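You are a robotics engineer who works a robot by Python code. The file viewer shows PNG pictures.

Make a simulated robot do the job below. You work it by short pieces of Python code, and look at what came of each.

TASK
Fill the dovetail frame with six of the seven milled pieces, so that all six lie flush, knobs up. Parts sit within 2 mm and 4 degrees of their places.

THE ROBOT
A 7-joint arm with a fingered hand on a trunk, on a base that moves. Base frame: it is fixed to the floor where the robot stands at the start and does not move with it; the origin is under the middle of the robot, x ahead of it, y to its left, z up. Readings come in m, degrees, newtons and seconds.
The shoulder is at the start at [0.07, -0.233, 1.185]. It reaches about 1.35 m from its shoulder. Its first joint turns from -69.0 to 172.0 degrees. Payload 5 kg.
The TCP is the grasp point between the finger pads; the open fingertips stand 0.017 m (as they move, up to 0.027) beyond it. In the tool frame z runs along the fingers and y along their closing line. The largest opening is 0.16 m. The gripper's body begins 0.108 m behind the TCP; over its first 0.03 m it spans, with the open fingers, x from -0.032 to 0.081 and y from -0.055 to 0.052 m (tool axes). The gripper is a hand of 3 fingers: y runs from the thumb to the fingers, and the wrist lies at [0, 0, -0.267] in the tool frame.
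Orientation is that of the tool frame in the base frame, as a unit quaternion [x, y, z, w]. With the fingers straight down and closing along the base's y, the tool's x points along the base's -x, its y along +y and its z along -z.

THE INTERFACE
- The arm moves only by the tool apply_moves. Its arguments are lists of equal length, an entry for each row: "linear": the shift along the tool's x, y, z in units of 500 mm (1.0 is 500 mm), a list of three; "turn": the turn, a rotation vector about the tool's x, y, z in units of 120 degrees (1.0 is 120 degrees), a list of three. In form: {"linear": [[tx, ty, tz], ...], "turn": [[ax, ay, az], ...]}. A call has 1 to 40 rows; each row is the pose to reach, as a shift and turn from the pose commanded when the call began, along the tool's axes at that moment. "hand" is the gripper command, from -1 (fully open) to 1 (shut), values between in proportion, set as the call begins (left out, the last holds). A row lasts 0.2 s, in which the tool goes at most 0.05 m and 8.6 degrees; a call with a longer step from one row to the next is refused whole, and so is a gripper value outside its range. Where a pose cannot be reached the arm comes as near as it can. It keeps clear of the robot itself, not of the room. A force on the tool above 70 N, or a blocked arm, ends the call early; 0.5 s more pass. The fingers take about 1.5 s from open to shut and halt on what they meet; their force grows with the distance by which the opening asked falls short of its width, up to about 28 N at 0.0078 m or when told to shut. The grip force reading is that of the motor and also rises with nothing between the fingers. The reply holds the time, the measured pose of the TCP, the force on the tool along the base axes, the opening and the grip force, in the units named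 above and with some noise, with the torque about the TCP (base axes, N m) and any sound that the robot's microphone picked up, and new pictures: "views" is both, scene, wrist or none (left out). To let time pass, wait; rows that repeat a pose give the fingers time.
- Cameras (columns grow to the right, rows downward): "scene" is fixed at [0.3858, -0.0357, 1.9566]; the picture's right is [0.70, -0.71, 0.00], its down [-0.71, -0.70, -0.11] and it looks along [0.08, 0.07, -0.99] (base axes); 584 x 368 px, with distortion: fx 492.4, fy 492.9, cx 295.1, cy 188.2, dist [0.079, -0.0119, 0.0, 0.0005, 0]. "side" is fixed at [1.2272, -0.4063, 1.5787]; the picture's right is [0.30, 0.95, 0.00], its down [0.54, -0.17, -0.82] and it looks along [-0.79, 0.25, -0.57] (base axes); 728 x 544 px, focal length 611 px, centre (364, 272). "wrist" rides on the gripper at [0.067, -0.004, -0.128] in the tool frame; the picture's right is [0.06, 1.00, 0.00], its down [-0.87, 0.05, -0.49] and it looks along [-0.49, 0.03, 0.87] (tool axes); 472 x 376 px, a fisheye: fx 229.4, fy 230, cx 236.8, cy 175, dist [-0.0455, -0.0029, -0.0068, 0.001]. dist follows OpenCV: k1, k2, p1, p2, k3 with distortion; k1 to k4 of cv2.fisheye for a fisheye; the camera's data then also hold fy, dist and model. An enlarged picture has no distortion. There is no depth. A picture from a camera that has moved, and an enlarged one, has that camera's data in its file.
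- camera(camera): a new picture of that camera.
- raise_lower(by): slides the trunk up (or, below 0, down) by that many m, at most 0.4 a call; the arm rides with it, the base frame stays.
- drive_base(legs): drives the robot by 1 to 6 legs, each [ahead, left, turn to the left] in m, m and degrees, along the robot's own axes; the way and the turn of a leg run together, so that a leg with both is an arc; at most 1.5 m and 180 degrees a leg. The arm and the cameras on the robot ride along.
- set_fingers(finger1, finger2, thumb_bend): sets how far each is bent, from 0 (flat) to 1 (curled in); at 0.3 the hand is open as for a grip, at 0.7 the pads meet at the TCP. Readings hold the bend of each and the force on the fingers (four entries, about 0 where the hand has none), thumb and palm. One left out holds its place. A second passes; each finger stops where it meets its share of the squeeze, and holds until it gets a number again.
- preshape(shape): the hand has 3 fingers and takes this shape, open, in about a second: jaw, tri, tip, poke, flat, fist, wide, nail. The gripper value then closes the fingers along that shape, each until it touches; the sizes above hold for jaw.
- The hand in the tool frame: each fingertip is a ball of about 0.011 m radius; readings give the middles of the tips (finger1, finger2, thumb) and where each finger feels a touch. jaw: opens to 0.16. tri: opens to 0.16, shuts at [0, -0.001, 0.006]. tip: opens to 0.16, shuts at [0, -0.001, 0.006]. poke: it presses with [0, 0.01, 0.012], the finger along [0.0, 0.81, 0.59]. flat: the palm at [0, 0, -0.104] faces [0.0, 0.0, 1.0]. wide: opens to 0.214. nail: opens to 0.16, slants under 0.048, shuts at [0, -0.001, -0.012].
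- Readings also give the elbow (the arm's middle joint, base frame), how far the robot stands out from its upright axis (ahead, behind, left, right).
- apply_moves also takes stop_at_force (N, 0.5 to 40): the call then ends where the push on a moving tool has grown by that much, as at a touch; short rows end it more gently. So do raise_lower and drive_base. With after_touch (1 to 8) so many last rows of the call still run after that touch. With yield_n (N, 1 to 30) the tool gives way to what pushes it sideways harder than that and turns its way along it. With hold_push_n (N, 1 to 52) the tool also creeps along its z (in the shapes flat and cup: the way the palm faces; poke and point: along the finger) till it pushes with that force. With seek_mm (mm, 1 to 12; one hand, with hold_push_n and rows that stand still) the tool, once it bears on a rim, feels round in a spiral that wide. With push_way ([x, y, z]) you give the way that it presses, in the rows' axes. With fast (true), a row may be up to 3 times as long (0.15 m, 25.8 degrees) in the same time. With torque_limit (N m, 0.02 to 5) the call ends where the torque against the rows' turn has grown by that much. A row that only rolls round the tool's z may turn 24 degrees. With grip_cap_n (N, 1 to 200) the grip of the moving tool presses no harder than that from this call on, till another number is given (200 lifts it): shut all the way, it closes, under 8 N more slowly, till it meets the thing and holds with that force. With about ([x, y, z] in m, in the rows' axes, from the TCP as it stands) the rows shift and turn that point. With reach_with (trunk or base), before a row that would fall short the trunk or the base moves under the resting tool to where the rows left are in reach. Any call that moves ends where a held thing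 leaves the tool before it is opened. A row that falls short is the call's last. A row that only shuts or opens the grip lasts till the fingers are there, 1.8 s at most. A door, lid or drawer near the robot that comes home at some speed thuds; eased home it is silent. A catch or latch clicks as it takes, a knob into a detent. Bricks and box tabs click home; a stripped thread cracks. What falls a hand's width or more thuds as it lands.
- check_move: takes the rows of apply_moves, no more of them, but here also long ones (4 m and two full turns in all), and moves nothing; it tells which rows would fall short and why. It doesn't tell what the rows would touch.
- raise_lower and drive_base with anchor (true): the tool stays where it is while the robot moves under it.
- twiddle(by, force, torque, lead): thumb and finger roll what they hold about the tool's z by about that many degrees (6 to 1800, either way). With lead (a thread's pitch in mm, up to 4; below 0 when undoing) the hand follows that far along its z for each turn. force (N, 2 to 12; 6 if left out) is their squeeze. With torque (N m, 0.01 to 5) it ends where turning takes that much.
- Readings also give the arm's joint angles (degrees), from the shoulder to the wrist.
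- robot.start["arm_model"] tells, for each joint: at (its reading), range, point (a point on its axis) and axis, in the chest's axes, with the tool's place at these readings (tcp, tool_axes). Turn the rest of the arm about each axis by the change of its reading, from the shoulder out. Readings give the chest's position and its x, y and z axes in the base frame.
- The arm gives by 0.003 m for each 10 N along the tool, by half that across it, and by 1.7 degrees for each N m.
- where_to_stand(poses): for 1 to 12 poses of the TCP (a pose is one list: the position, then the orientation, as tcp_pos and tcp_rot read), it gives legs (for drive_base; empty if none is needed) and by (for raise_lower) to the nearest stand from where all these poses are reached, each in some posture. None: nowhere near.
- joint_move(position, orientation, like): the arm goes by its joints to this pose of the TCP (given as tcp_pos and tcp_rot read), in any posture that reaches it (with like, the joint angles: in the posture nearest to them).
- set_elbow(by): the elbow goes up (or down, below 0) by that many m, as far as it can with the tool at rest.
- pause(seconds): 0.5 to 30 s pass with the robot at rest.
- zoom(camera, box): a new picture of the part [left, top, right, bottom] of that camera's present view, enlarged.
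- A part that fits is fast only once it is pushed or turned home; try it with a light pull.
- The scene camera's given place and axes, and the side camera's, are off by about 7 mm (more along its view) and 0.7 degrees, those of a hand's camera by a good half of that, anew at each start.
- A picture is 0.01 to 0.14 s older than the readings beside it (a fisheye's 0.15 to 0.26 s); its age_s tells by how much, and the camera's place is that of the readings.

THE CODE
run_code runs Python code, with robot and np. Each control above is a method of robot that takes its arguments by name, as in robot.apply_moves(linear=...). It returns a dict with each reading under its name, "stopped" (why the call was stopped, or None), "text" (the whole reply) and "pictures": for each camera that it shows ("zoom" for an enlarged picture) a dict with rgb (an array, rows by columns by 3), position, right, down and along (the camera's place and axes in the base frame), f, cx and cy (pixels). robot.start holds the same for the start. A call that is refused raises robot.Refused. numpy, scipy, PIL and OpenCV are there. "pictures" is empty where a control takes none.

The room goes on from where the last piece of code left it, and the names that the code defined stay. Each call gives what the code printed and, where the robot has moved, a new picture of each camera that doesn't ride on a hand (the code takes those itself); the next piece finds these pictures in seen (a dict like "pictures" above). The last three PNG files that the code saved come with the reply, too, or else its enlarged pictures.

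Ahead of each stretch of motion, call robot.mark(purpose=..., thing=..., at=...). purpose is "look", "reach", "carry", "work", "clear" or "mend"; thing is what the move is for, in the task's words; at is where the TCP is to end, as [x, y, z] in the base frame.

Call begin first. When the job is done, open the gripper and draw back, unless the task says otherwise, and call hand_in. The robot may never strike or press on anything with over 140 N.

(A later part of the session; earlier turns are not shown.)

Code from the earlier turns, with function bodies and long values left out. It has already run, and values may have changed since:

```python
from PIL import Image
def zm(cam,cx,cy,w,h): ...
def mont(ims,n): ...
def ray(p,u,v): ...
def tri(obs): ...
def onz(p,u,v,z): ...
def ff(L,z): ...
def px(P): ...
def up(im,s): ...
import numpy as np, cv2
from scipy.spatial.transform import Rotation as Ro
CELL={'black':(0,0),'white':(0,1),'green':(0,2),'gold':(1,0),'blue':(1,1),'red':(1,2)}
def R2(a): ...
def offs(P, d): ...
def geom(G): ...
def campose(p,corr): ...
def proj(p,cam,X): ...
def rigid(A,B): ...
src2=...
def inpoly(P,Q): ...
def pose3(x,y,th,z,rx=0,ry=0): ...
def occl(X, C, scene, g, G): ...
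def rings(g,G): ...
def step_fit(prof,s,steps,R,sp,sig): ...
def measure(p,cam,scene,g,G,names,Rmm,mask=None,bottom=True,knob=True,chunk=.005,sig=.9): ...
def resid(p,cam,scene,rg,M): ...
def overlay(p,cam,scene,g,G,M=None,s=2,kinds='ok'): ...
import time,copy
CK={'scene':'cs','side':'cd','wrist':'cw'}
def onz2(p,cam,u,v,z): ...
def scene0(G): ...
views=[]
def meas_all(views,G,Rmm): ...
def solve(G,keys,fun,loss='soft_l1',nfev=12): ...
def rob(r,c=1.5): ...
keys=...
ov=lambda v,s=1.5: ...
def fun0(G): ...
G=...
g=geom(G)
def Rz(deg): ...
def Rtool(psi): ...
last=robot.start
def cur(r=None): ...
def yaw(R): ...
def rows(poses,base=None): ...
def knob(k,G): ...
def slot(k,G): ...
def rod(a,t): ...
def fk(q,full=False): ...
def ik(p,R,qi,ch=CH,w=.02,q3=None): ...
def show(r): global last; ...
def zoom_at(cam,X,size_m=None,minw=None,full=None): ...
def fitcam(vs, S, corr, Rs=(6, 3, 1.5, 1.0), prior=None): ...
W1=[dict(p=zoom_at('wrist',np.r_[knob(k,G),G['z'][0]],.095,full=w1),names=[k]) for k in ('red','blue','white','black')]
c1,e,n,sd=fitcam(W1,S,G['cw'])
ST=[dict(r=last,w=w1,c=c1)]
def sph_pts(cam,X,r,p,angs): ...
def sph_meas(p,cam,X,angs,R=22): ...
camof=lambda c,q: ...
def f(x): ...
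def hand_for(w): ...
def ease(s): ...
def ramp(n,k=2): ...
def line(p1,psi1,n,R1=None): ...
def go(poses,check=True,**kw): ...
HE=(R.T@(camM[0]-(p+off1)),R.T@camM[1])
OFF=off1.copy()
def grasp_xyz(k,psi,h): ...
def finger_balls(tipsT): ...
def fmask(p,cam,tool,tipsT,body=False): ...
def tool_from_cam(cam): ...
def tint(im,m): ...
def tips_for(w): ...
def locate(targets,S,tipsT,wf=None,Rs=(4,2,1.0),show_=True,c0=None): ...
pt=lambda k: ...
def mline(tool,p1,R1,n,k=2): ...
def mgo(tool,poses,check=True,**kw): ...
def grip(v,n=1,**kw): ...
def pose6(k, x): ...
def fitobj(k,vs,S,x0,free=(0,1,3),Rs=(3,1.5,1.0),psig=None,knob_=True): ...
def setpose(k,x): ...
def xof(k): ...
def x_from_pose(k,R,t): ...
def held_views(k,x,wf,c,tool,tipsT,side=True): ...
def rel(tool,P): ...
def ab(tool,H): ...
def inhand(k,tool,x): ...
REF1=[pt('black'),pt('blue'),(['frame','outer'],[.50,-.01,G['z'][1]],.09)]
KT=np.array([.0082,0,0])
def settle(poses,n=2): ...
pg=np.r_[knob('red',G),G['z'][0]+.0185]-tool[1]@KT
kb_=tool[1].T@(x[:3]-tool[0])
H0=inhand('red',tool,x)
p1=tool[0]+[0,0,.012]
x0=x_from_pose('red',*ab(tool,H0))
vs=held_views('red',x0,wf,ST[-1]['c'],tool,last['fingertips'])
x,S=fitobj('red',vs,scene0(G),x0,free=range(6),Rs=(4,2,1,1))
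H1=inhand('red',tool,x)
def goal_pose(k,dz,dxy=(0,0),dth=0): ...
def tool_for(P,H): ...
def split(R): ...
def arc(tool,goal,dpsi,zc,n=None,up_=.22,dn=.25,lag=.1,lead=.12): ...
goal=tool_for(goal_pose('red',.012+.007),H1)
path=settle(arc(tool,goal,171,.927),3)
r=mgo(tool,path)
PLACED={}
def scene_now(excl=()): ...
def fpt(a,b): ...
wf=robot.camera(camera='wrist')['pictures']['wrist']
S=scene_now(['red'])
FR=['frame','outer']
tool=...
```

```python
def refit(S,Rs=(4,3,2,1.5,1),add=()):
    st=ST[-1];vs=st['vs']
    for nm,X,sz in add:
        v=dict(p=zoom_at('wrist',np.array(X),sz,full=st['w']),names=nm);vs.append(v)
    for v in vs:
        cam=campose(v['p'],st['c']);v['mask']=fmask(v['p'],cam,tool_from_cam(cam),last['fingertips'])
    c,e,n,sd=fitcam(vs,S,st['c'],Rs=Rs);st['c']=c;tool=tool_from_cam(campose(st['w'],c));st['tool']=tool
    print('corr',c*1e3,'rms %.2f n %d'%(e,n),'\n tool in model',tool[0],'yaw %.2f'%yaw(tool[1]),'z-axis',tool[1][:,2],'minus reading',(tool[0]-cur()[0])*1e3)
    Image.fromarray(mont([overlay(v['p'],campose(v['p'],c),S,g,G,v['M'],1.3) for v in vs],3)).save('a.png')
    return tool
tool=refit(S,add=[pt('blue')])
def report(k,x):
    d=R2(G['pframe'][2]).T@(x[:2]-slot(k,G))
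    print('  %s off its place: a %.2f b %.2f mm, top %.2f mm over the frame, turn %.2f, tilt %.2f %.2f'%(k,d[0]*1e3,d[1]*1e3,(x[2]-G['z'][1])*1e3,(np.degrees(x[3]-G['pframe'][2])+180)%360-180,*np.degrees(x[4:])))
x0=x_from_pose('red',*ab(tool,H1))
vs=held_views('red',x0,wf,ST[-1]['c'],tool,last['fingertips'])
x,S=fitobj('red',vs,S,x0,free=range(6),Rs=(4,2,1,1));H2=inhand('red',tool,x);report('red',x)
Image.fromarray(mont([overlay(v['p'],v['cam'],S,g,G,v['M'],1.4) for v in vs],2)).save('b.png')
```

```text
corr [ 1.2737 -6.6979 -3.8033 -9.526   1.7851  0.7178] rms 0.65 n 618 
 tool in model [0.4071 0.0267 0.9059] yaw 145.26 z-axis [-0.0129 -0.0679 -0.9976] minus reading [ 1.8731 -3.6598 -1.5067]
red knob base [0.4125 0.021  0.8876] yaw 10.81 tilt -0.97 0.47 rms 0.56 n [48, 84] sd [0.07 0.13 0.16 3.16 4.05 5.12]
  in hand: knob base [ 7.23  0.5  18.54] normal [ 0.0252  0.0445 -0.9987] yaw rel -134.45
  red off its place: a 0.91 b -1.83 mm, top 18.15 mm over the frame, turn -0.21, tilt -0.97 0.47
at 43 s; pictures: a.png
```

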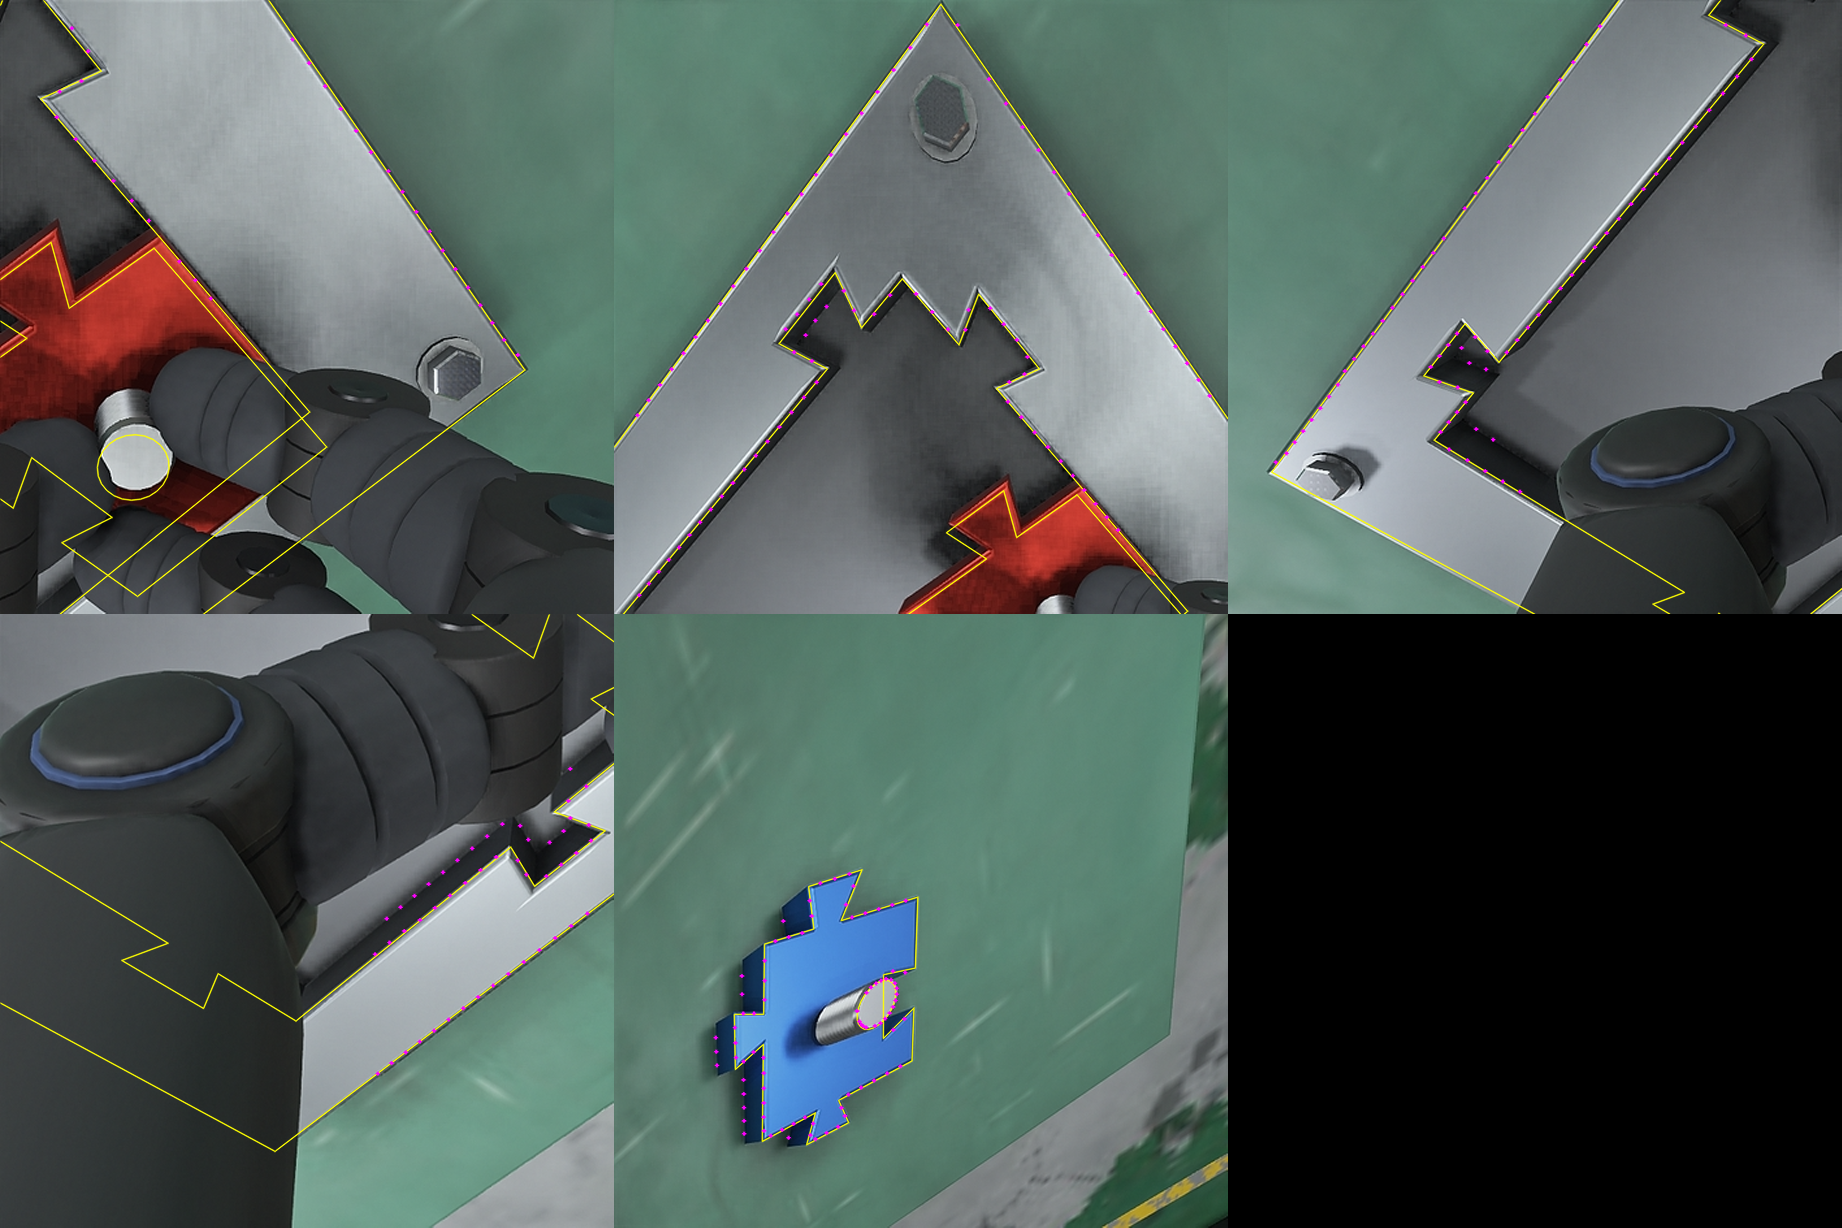

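```python
src2=src2.replace("def step_fit(prof,s,steps,R,sp,sig):","def step_fit(prof,s,steps,R,sp,sig,lam=None):").replace("np.diag([0]+[.01]*len(steps)+[.3,.3])","np.diag([0]+(lam or [.01]*len(steps))+[.3,.3])")
src2=src2.replace("use=kind;steps=[0.]","use=kind;steps=[0.];lam=[.01]").replace("if abs(si-so)<1.0 and ch: steps=[(si+so)/2]","if abs(si-so)<1.0 and ch: steps=[(si+so)/2]\n                    if len(steps)==2: lam=[.25,.01]").replace("steps.append(sb)","steps.append(sb);lam=lam+[.15]").replace("r=step_fit(prof,s,steps,R,R*.6,sig)","r=step_fit(prof,s,steps,R,R*.6,sig,lam)")
exec(src2)
Gold=copy.deepcopy(G);pred_now=G['pred'].copy();G['pred']=np.array([.5561315,-.2197248,-2.7991208])
allv=[dict(v,ck=CK[v['c']]) for v in views]
G['w0']=c1.copy();G['w1']=ST[1]['c'].copy();G['w2']=ST[-1]['c'].copy()
allv+=[dict(v,ck='w0',scene=scene0) for v in W1]+[dict(v,ck='w1',scene=scene0) for v in ST[1]['vs']]
xr=x.copy()
def sceneH(G):
    S=scene0(G);S['red']=pose6('red',xr);return S
allv+=[dict(v,ck='w2',scene=sceneH) for v in ST[-1]['vs']]
G['oc']=np.zeros(2)
_geom=geom
def geom(G):
    o=_geom(G);o['outer']=o['outer']+G.get('oc',0);return o
def meas_all(views,G,Rmm):
    g=geom(G)
    for v in views: v['M']=measure(v['p'],campose(v['p'],G[v['ck']]),v['scene'](G),g,G,v['names'],Rmm,mask=v.get('mask'),chunk=.005 if v['ck'][0]=='w' else .008)
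def fun1(G):
    g=geom(G);rg=rings(g,G);r=[];SS={f:f(G) for f in (scene0,sceneH)};
    for v in allv: r.append(rob(resid(v['p'],campose(v['p'],G[v['ck']]),SS[v['scene']],rg,v['M'])/.5,1.0))
    r+=[(G['pframe']-Gold['pframe'])/1e-5,[(G['z'][0]-Gold['z'][0])/1e-5],(G['AB']-Gold['AB'])/.0001,(G['c']-.0008)/.0003]
    return np.concatenate(r)
keys1=keys+['c','oc','w0','w1','w2']
for it,Rmm in enumerate([1.5,1.2,1.0]):
    t=time.time();meas_all(allv,G,Rmm);G,s,sd=solve(G,keys1,fun1,nfev=6)
    print(it,len(s.fun),np.sqrt(np.mean(s.fun**2)),time.time()-t)
for k in keys1: print(k,G[k]*1e3,(G[k]-Gold[k])*1e3 if k in Gold else '')
g=geom(G);rg=rings(g,G)
print([round(float(np.sqrt(np.mean(rob(resid(v['p'],campose(v['p'],G[v['ck']]),v['scene'](G),rg,v['M'])/.7,1)**2))),2) for v in allv])
Image.fromarray(mont([overlay(v['p'],campose(v['p'],G[v['ck']]),v['scene'](G),g,G,v['M'],2,kinds='o') for v in allv[-5:-1]],2)).save('a.png')
```

```text
0 4093 0.6127574562998573 19.77100443840027
1 4128 0.5761557678921848 20.08406686782837
2 4088 0.5379118185875635 18.201242208480835
AB [55.8892 83.7513] [-0.0041  0.0047]
nodes [ 30.9231 -30.1743   3.9754  -3.0362  24.735    5.0526 -25.9526  -3.1924  31.6266 -32.6985] [ 0.1046 -0.1329  0.0776 -0.1266 -0.2599  0.0328  0.0907 -0.0814 -0.5783  0.1165]
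tab [10.9796 18.764  10.9149] [ 0.0294 -0.3362 -0.0227]
hp [26.5254 33.3454 24.9656 26.8589 35.2086 24.4326] [ 0.0224 -0.1088  0.0307  0.2828  0.1493 -0.5956]
vp [26.1196 23.0198 23.5192 32.8902 30.9448 33.6646] [ 0.1981 -0.0411 -0.1681  0.101  -0.0408 -0.0202]
d [0.5775 1.0643] [0.0342 0.4005]
out [ 80.7997 123.8918] [-0.4262 -0.2072]
T [11.8205 17.4504 13.134  21.0473] [0.0359 0.0486 0.1608 0.1397]
rk [6.1995] [0.0044]
cs [-4.1667 -0.9669  3.9866 -3.4731  3.6712 -5.8178] [ 2.9488  1.3355 -0.8648  0.7455 -2.6213  0.3807]
cd [-1.0087  4.1541 -2.0173 -2.2277  5.4845 -0.4498] [-2.8786 -0.1189  0.6173 -0.0465  2.4283  0.0055]
z [861.4873 869.2105] [ 0.     -0.2765]
pframe [424.7807  83.628  192.3578] [ 0. -0. -0.]
pblack [575.8859 -58.1189 -12.1138] [-0.3534 -0.2022 -2.195 ]
pwhite [  676.0746   -91.2873 -2095.4301] [-0.2158 -0.7742 -4.5006]
pgreen [ 566.7056  195.8093 1464.4919] [-0.1352 -0.2356 -0.4848]
pgold [  665.5917    60.9127 -2707.814 ] [-0.3659 -0.6215  1.0875]
pblue [  432.1472  -186.713  -1740.4469] [ 0.1664 -0.2887 -0.6853]
pred [  555.7694  -220.1425 -2798.6776] [ -2.1864 -10.6041  52.5812]
kblack [30.547  53.4328] [-0.0178 -0.2016]
kwhite [26.9222  0.5315] [-0.1011 -0.1296]
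kgreen [ 31.1014 -56.5789] [-0.0004 -0.0435]
kgold [-25.1399  59.3194] [-0.052   0.0452]
kblue [-31.185   -1.1213] [ 0.1745 -0.49  ]
kred [-25.0252 -57.2602] [-0.0771  0.0778]
c [0.8038 0.8105] [0.0028 0.0084]
oc [0.0127 0.0898] 
w0 [-2.0663 -0.6317 -0.753  -2.1393 -0.5145  1.7987] 
w1 [-2.0114 -0.4731  0.1932  1.8611 -0.9871  1.0174] 
w2 [ 1.8707 -5.7638 -2.8189 -2.9128  0.597   0.5436] 
[0.26, 0.29, 0.48, 0.33, 0.21, 0.41, 0.39, 0.78, 0.41, 0.5, 0.31, 0.44, 0.39, 0.56, 0.34, 0.44, 0.31, 0.3, 0.36, 0.35, 0.4, 0.3, 0.4, 0.54, 0.49, 0.29, 0.51, 0.57, 0.24, 0.5, 0.43, 0.27, 0.57, 0.64, 0.39]
at 43 s; pictures: a.png
```

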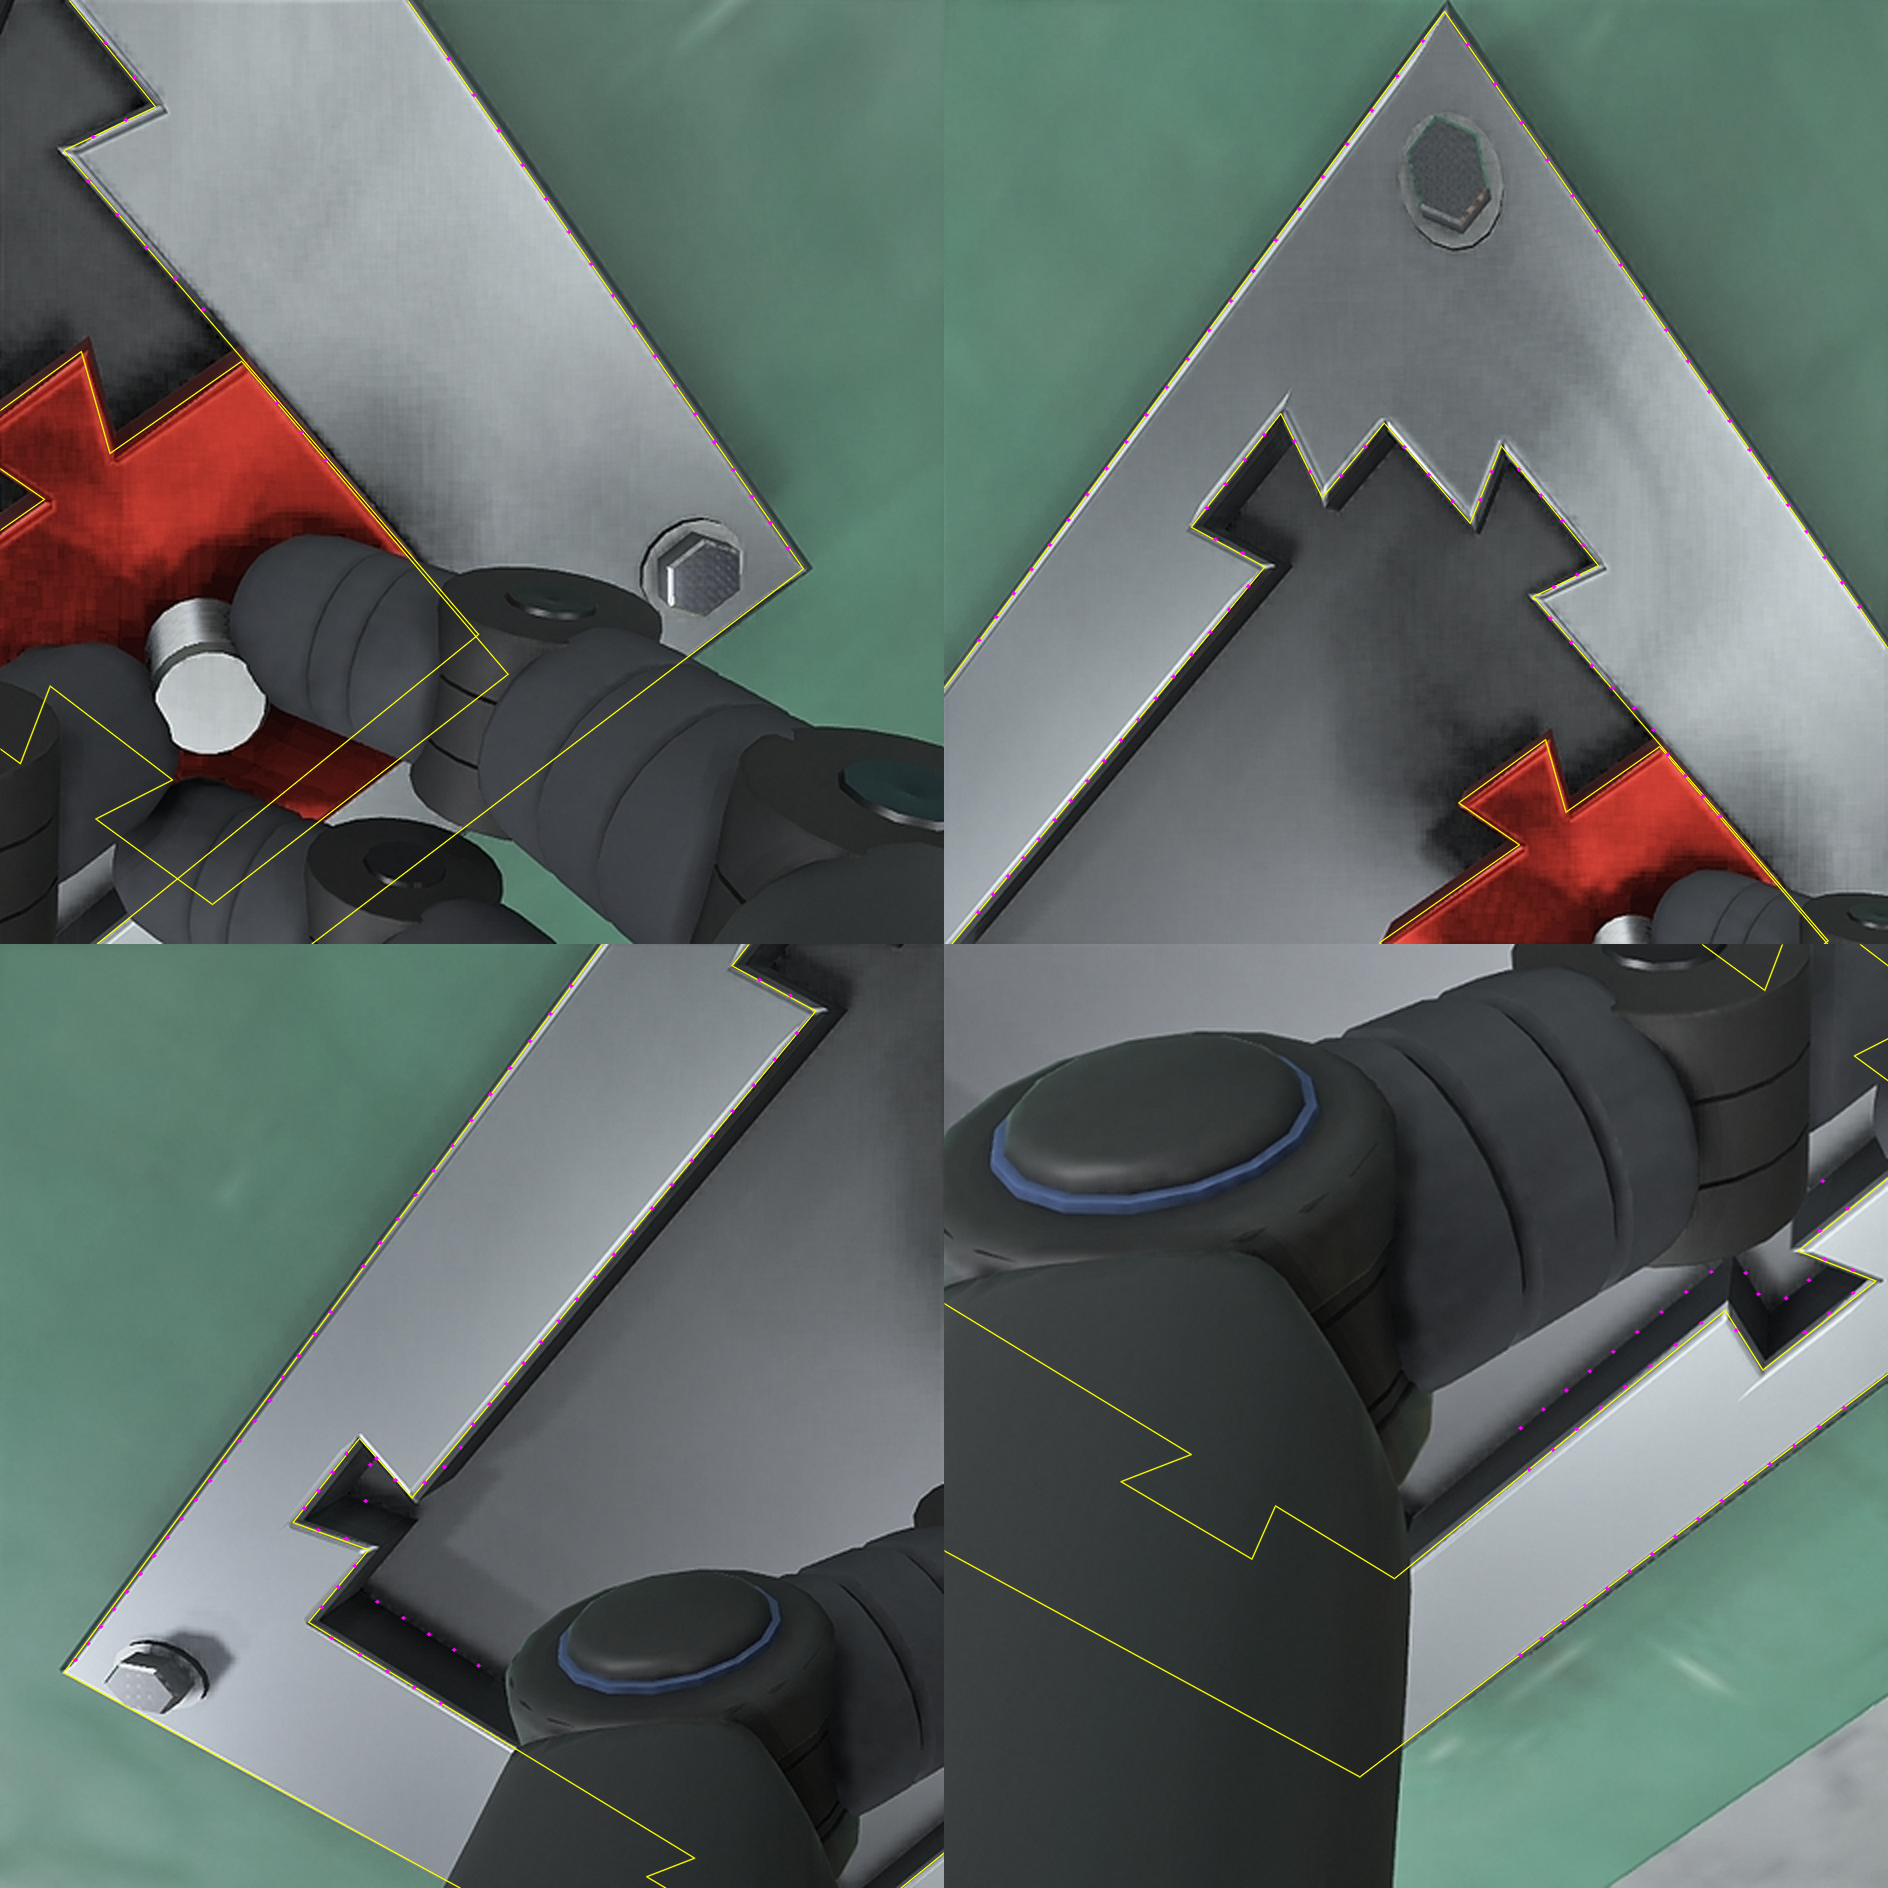

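```python
ROT0=np.array([-.0015,0,.0013])
def fitcam(vs,S,corr,Rs=(6,3,1.5,1.0),prior=None):
    H={'c_':np.array(corr,float)};rg=rings(g,G);pr=np.r_[corr[:3],ROT0];ps=np.array([.01,.01,.01,.0015,.0015,.0015])
    for Rmm in Rs:
        for v in vs: v['M']=measure(v['p'],campose(v['p'],H['c_']),S,g,G,v['names'],Rmm,mask=v.get('mask'))
        H,s,sd=solve(H,['c_'],lambda H:np.concatenate([rob(resid(v['p'],campose(v['p'],H['c_']),S,rg,v['M'])/.7,max(1,Rmm)) for v in vs]+[(H['c_']-pr)/ps]),nfev=15)
    return H['c_'],np.sqrt(np.mean(s.fun**2)),len(s.fun),sd['c_']
ST[-1]['c']=G['w2'].copy();S=scene_now(['red']);S['red']=pose6('red',xr)
tool=refit(S,Rs=(1.5,1))
vs=held_views('red',xr,wf,ST[-1]['c'],tool,last['fingertips'])
x,S=fitobj('red',vs,S,xr,free=range(6),Rs=(2,1,1));H2=inhand('red',tool,x);report('red',x)
for v in vs:
    x_,_=fitobj('red',[v],S,x,free=(0,1,3),Rs=(1,1));report('red',x_)
Image.fromarray(mont([overlay(v['p'],v['cam'],S,g,G,v['M'],1.3) for v in vs],2)).save('a.png')
```

```text
corr [ 1.9196 -5.7113 -2.8253 -2.7404  0.3309  0.6166] rms 0.45 n 613 
 tool in model [0.4064 0.0266 0.9051] yaw 145.24 z-axis [-0.0064 -0.0703 -0.9975] minus reading [ 1.2475 -3.8448 -2.3383]
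red knob base [0.4121 0.021  0.8874] yaw 10.63 tilt -0.78 0.51 rms 0.42 n [46, 77] sd [0.06 0.09 0.14 2.97 3.79 5.3 ]
  in hand: knob base [ 7.14  0.23 17.92] normal [ 0.0343  0.0451 -0.9984] yaw rel -134.60
  red off its place: a 0.58 b -1.74 mm, top 18.23 mm over the frame, turn -0.39, tilt -0.78 0.51
red knob base [0.4121 0.021  0.8874] yaw 10.66 tilt -0.78 0.51 rms 0.43 n [46] sd [0.05 0.09 2.91]
  red off its place: a 0.56 b -1.77 mm, top 18.23 mm over the frame, turn -0.36, tilt -0.78 0.51
red knob base [0.4121 0.0211 0.8874] yaw 10.61 tilt -0.78 0.51 rms 0.38 n [77] sd [0.09 0.08 3.06]
  red off its place: a 0.64 b -1.71 mm, top 18.23 mm over the frame, turn -0.42, tilt -0.78 0.51
at 43 s; pictures: a.png
```

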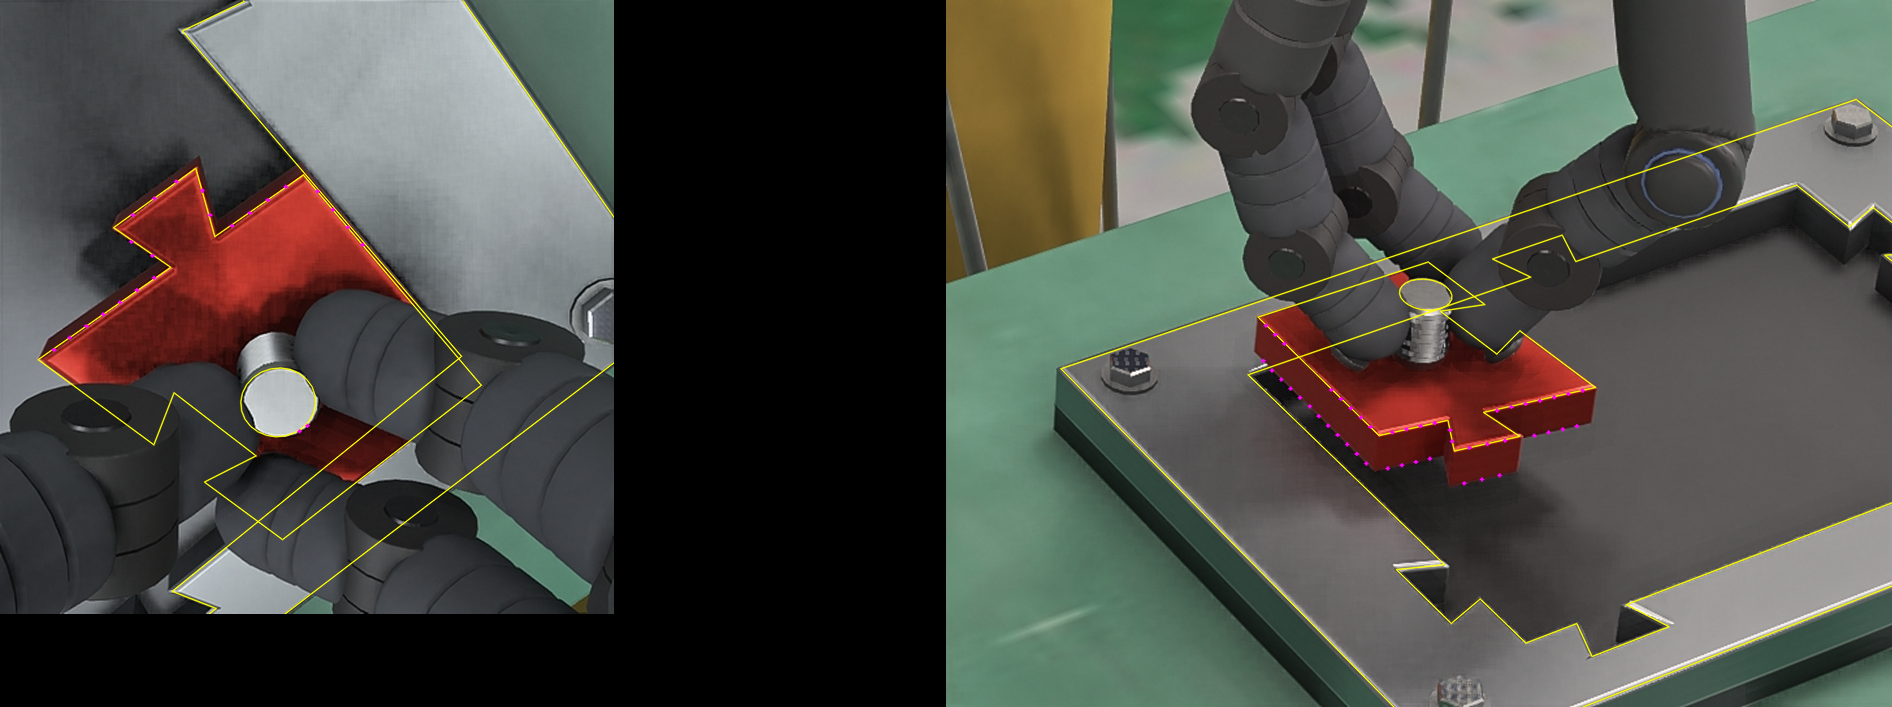

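```python
def blend(A,B,s):
    rv=Ro.from_matrix(B[1]@A[1].T).as_rotvec();return A[0]+(B[0]-A[0])*s,Ro.from_rotvec(rv*s).as_matrix()@A[1]
def frame_targets(k,tool):
    # four frame parts best seen from this hand pose
    cam=(tool[0]+tool[1]@HE[0],tool[1]@HE[1]);out=[]
    p=dict(ST[-1]['w']);m=fmask(p,cam,tool,last['fingertips'])
    for a,b in [(.055,.085),(.06,0),(.055,-.085),(0,-.1),(-.055,-.085),(-.06,0),(-.055,.085),(0,.1)]:
        X=fpt(a,b);Q=np.array([fpt(a+i,b+j) for i in (-.02,0,.02) for j in (-.025,0,.025)]);u=proj(p,cam,Q)
        ok=(u[:,1]>5)&(u[:,1]<315)&(np.hypot(u[:,0]-237,u[:,1]-175)<225);ui=np.clip(u.astype(int),0,[471,375]);ok&=~m[ui[:,1],ui[:,0]]
        out.append((ok.sum()/np.linalg.norm(X-cam[0])**.5,(FR,X,.11)))
    out.sort(key=lambda t:-t[0]);return [t[1] for t in out[:5] if t[0]>0]
def look_held(k,goal,H,Rs=(2.5,1.5,1),side=True):
    global wf,vs,S
    wf=robot.camera(camera='wrist')['pictures']['wrist']
    S=scene_now([k]);S[k]=ab(goal,H)
    # start from the pose expected in the model
    camE=(goal[0]+goal[1]@HE[0],goal[1]@HE[1]);nom=campose(wf,np.zeros(6))
    c0=np.r_[nom[1].T@(camE[0]-nom[0]),ROT0]
    tool=locate(frame_targets(k,goal),S,last['fingertips'],wf=wf,Rs=Rs,c0=c0)
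    print('  tool vs goal',((tool[0]-goal[0])*1e3).round(2),'yaw %.2f'%((yaw(tool[1])-yaw(goal[1])+180)%360-180))
    x0=x_from_pose(k,*ab(tool,H));vs=held_views(k,x0,wf,ST[-1]['c'],tool,last['fingertips'],side=side)
    x,S=fitobj(k,vs,S,x0,free=range(6),Rs=(2.5,1.5,1,1),psig=[.002,.002,.001,.05,.03,.03]);H=inhand(k,tool,x);report(k,x)
    Image.fromarray(mont([overlay(v['p'],v['cam'],S,g,G,v['M'],1.3) for v in vs],2)).save('b.png')
    return tool,H,x
def lower(k,tool,H,dz_mid,dz_end,dxy=(0,0),dth=0,F=4,ns=2):
    A=tool_for(goal_pose(k,dz_mid,dxy,dth),H);B=tool_for(goal_pose(k,dz_end,dxy,dth),H)
    n=max(1,int(np.ceil((dz_mid-dz_end)/.004)))
    P=[blend(tool,A,.6),A]+[blend(A,B,(i+1)/n) for i in range(n)]
    return mgo(tool,settle(P,ns),stop_at_force=F),B
r,goal=lower('red',tool,H2,.0145,.003)
tool,H,x=look_held('red',goal,H2)
```

```text
t 44.5 stopped None | tcp [0.4046 0.0311 0.8928] yaw 145.67 z-axis [-0.0012 -0.0582 -0.9983] | F [-0.3, 0.7, -1.3] Tq [0.01, 0.03, -0.01] | w 0.002 gf 12.1 [9.1, 0.0, 0.0, 0.1, 9.8, 0.0] 
   tips [[0.015, 0.014, 0.0079], [-0.0152, 0.0024, 0.0027], [-0.0004, -0.0132, 0.0045]] q [91.2, 3.8, -124.8, 128.0, -63.9, -18.0, -26.0]
corr [ 0.4794 -5.5478 -1.6862 -2.3094 -0.7075  2.3117] rms 0.42 n 677 
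 tool in model [0.4059 0.0276 0.891 ] yaw 145.66 z-axis [-0.0023 -0.0629 -0.998 ] minus reading [ 1.3095 -3.5482 -1.7959]
  tool vs goal [ 0.55 -0.32  1.15] yaw 0.05
red knob base [0.4116 0.0221 0.873 ] yaw 11.16 tilt -0.26 0.13 rms 0.43 n [46, 68] sd [0.06 0.08 0.13 3.09 3.92 5.3 ]
  in hand: knob base [ 7.11  0.31 18.27] normal [ 0.0329  0.0481 -0.9983] yaw rel -134.50
  red off its place: a 0.30 b -0.56 mm, top 3.82 mm over the frame, turn 0.14, tilt -0.26 0.13
at 45 s; pictures: scene, side, a.png, b.png
```

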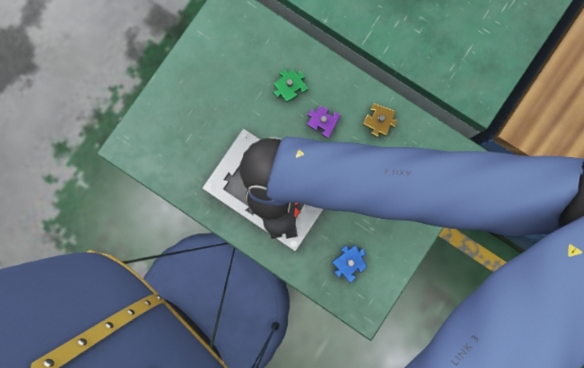

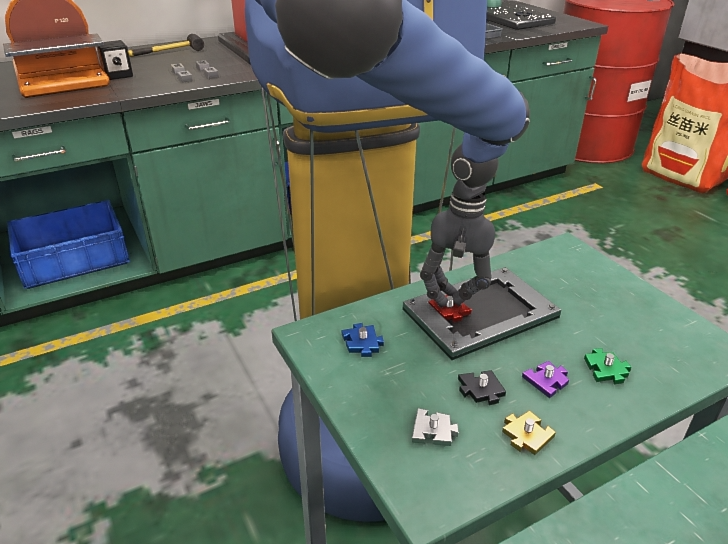

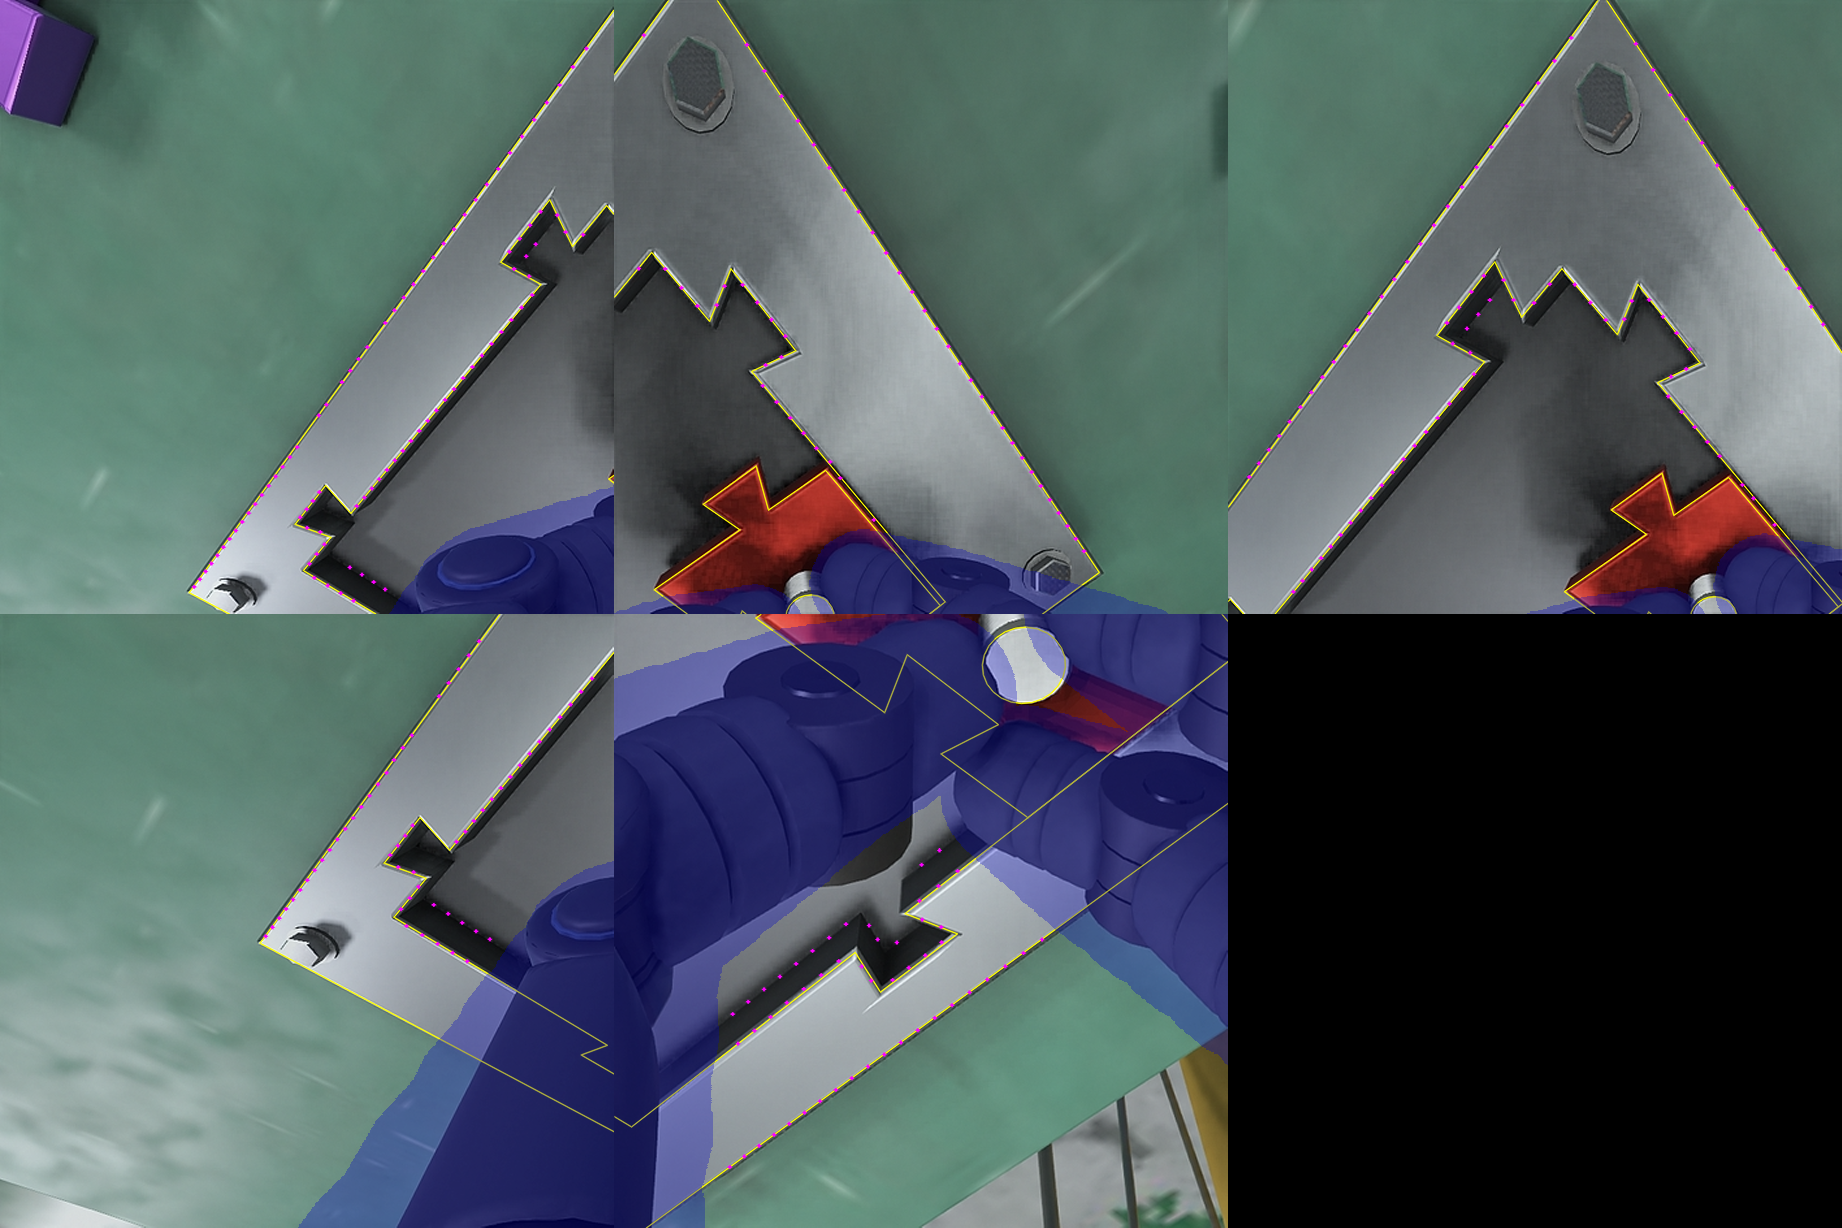

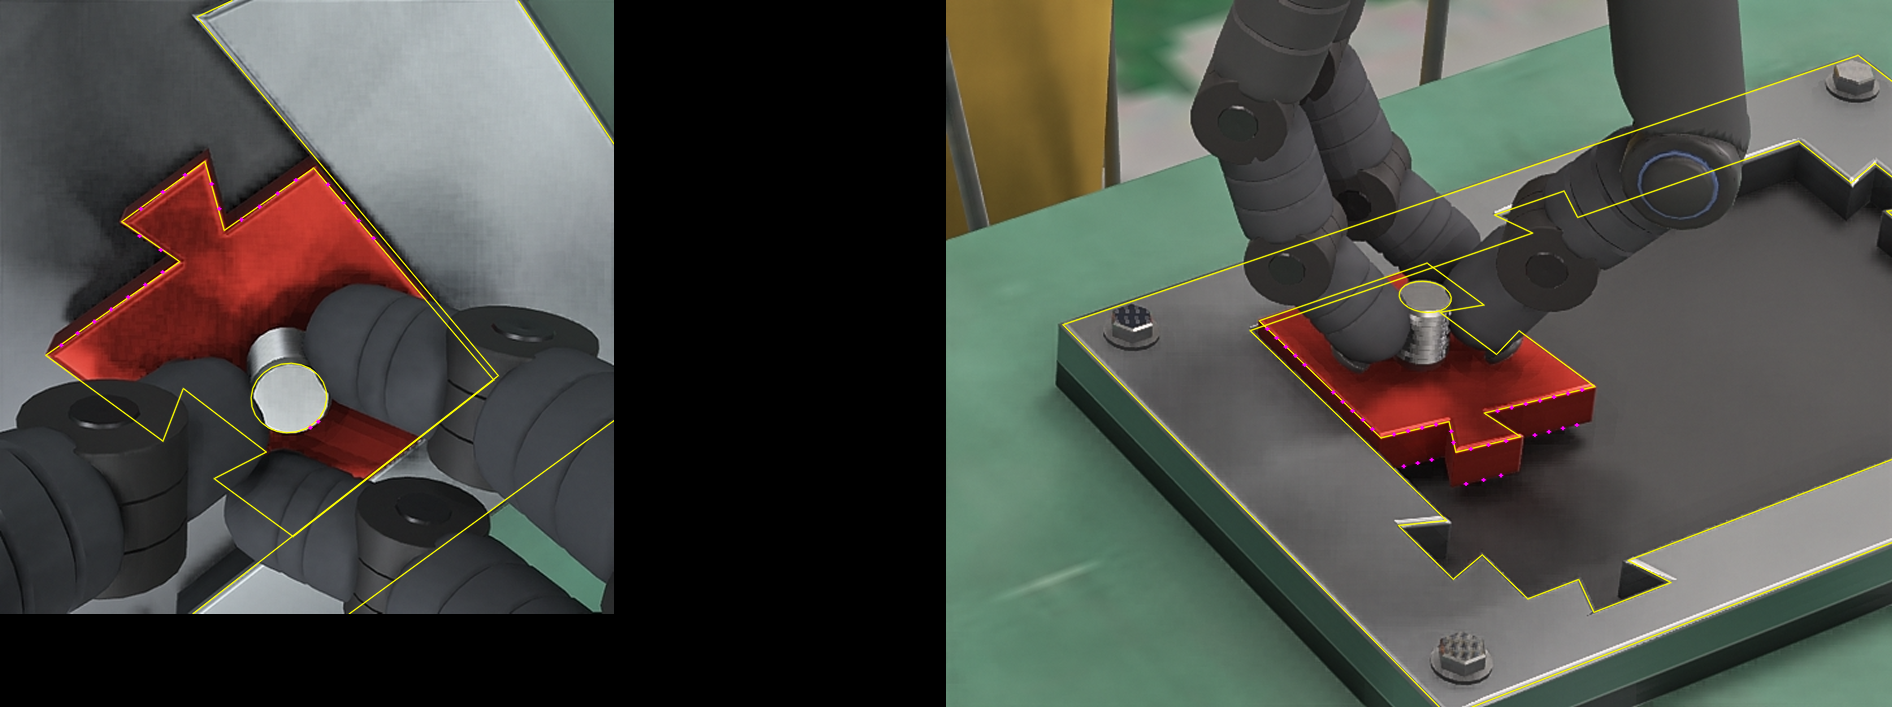

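```python
r,goal=lower('red',tool,H,.001,-.002,F=2.5)
tool,H,x=look_held('red',tool_for(goal_pose('red',-.0003),H),H)
```

```text
t 45.9 stopped stopped in row 4: the force on the tool changed by as much as was asked; the commanded pose now lies on the row's line, as far along as the tool got | tcp [0.4028 0.0314 0.89  ] yaw 145.67 z-axis [ 0.003  -0.0512 -0.9987] | F [1.6, -0.4, -1.6] Tq [-0.02, -0.04, -0.02] | w 0.0019 gf 12.4 [9.9, 0.0, 0.0, 0.0, 10.5, 0.1] 
   tips [[0.015, 0.014, 0.0079], [-0.0152, 0.0024, 0.0027], [-0.0004, -0.0132, 0.0045]] q [90.8, 3.9, -125.1, 128.1, -63.7, -19.0, -26.0]
corr [ 1.9818 -3.1197 -2.5825 -2.5875  0.1248  3.8687] rms 0.44 n 671 
 tool in model [0.4048 0.0272 0.8879] yaw 145.66 z-axis [ 0.0038 -0.0551 -0.9985] minus reading [ 1.998  -4.1506 -2.0632]
  tool vs goal [-0.68 -0.73  1.04] yaw 0.14
red knob base [0.4107 0.0221 0.869 ] yaw 11.06 tilt 1.33 -0.85 rms 0.67 n [47, 71] sd [0.07 0.09 0.14 3.36 4.82 6.05]
  in hand: knob base [ 7.06  0.09 19.17] normal [ 0.0351  0.0708 -0.9969] yaw rel -134.60
  red off its place: a -0.60 b -0.39 mm, top -0.16 mm over the frame, turn 0.04, tilt 1.33 -0.85
at 46 s; pictures: scene, side, a.png, b.png
```

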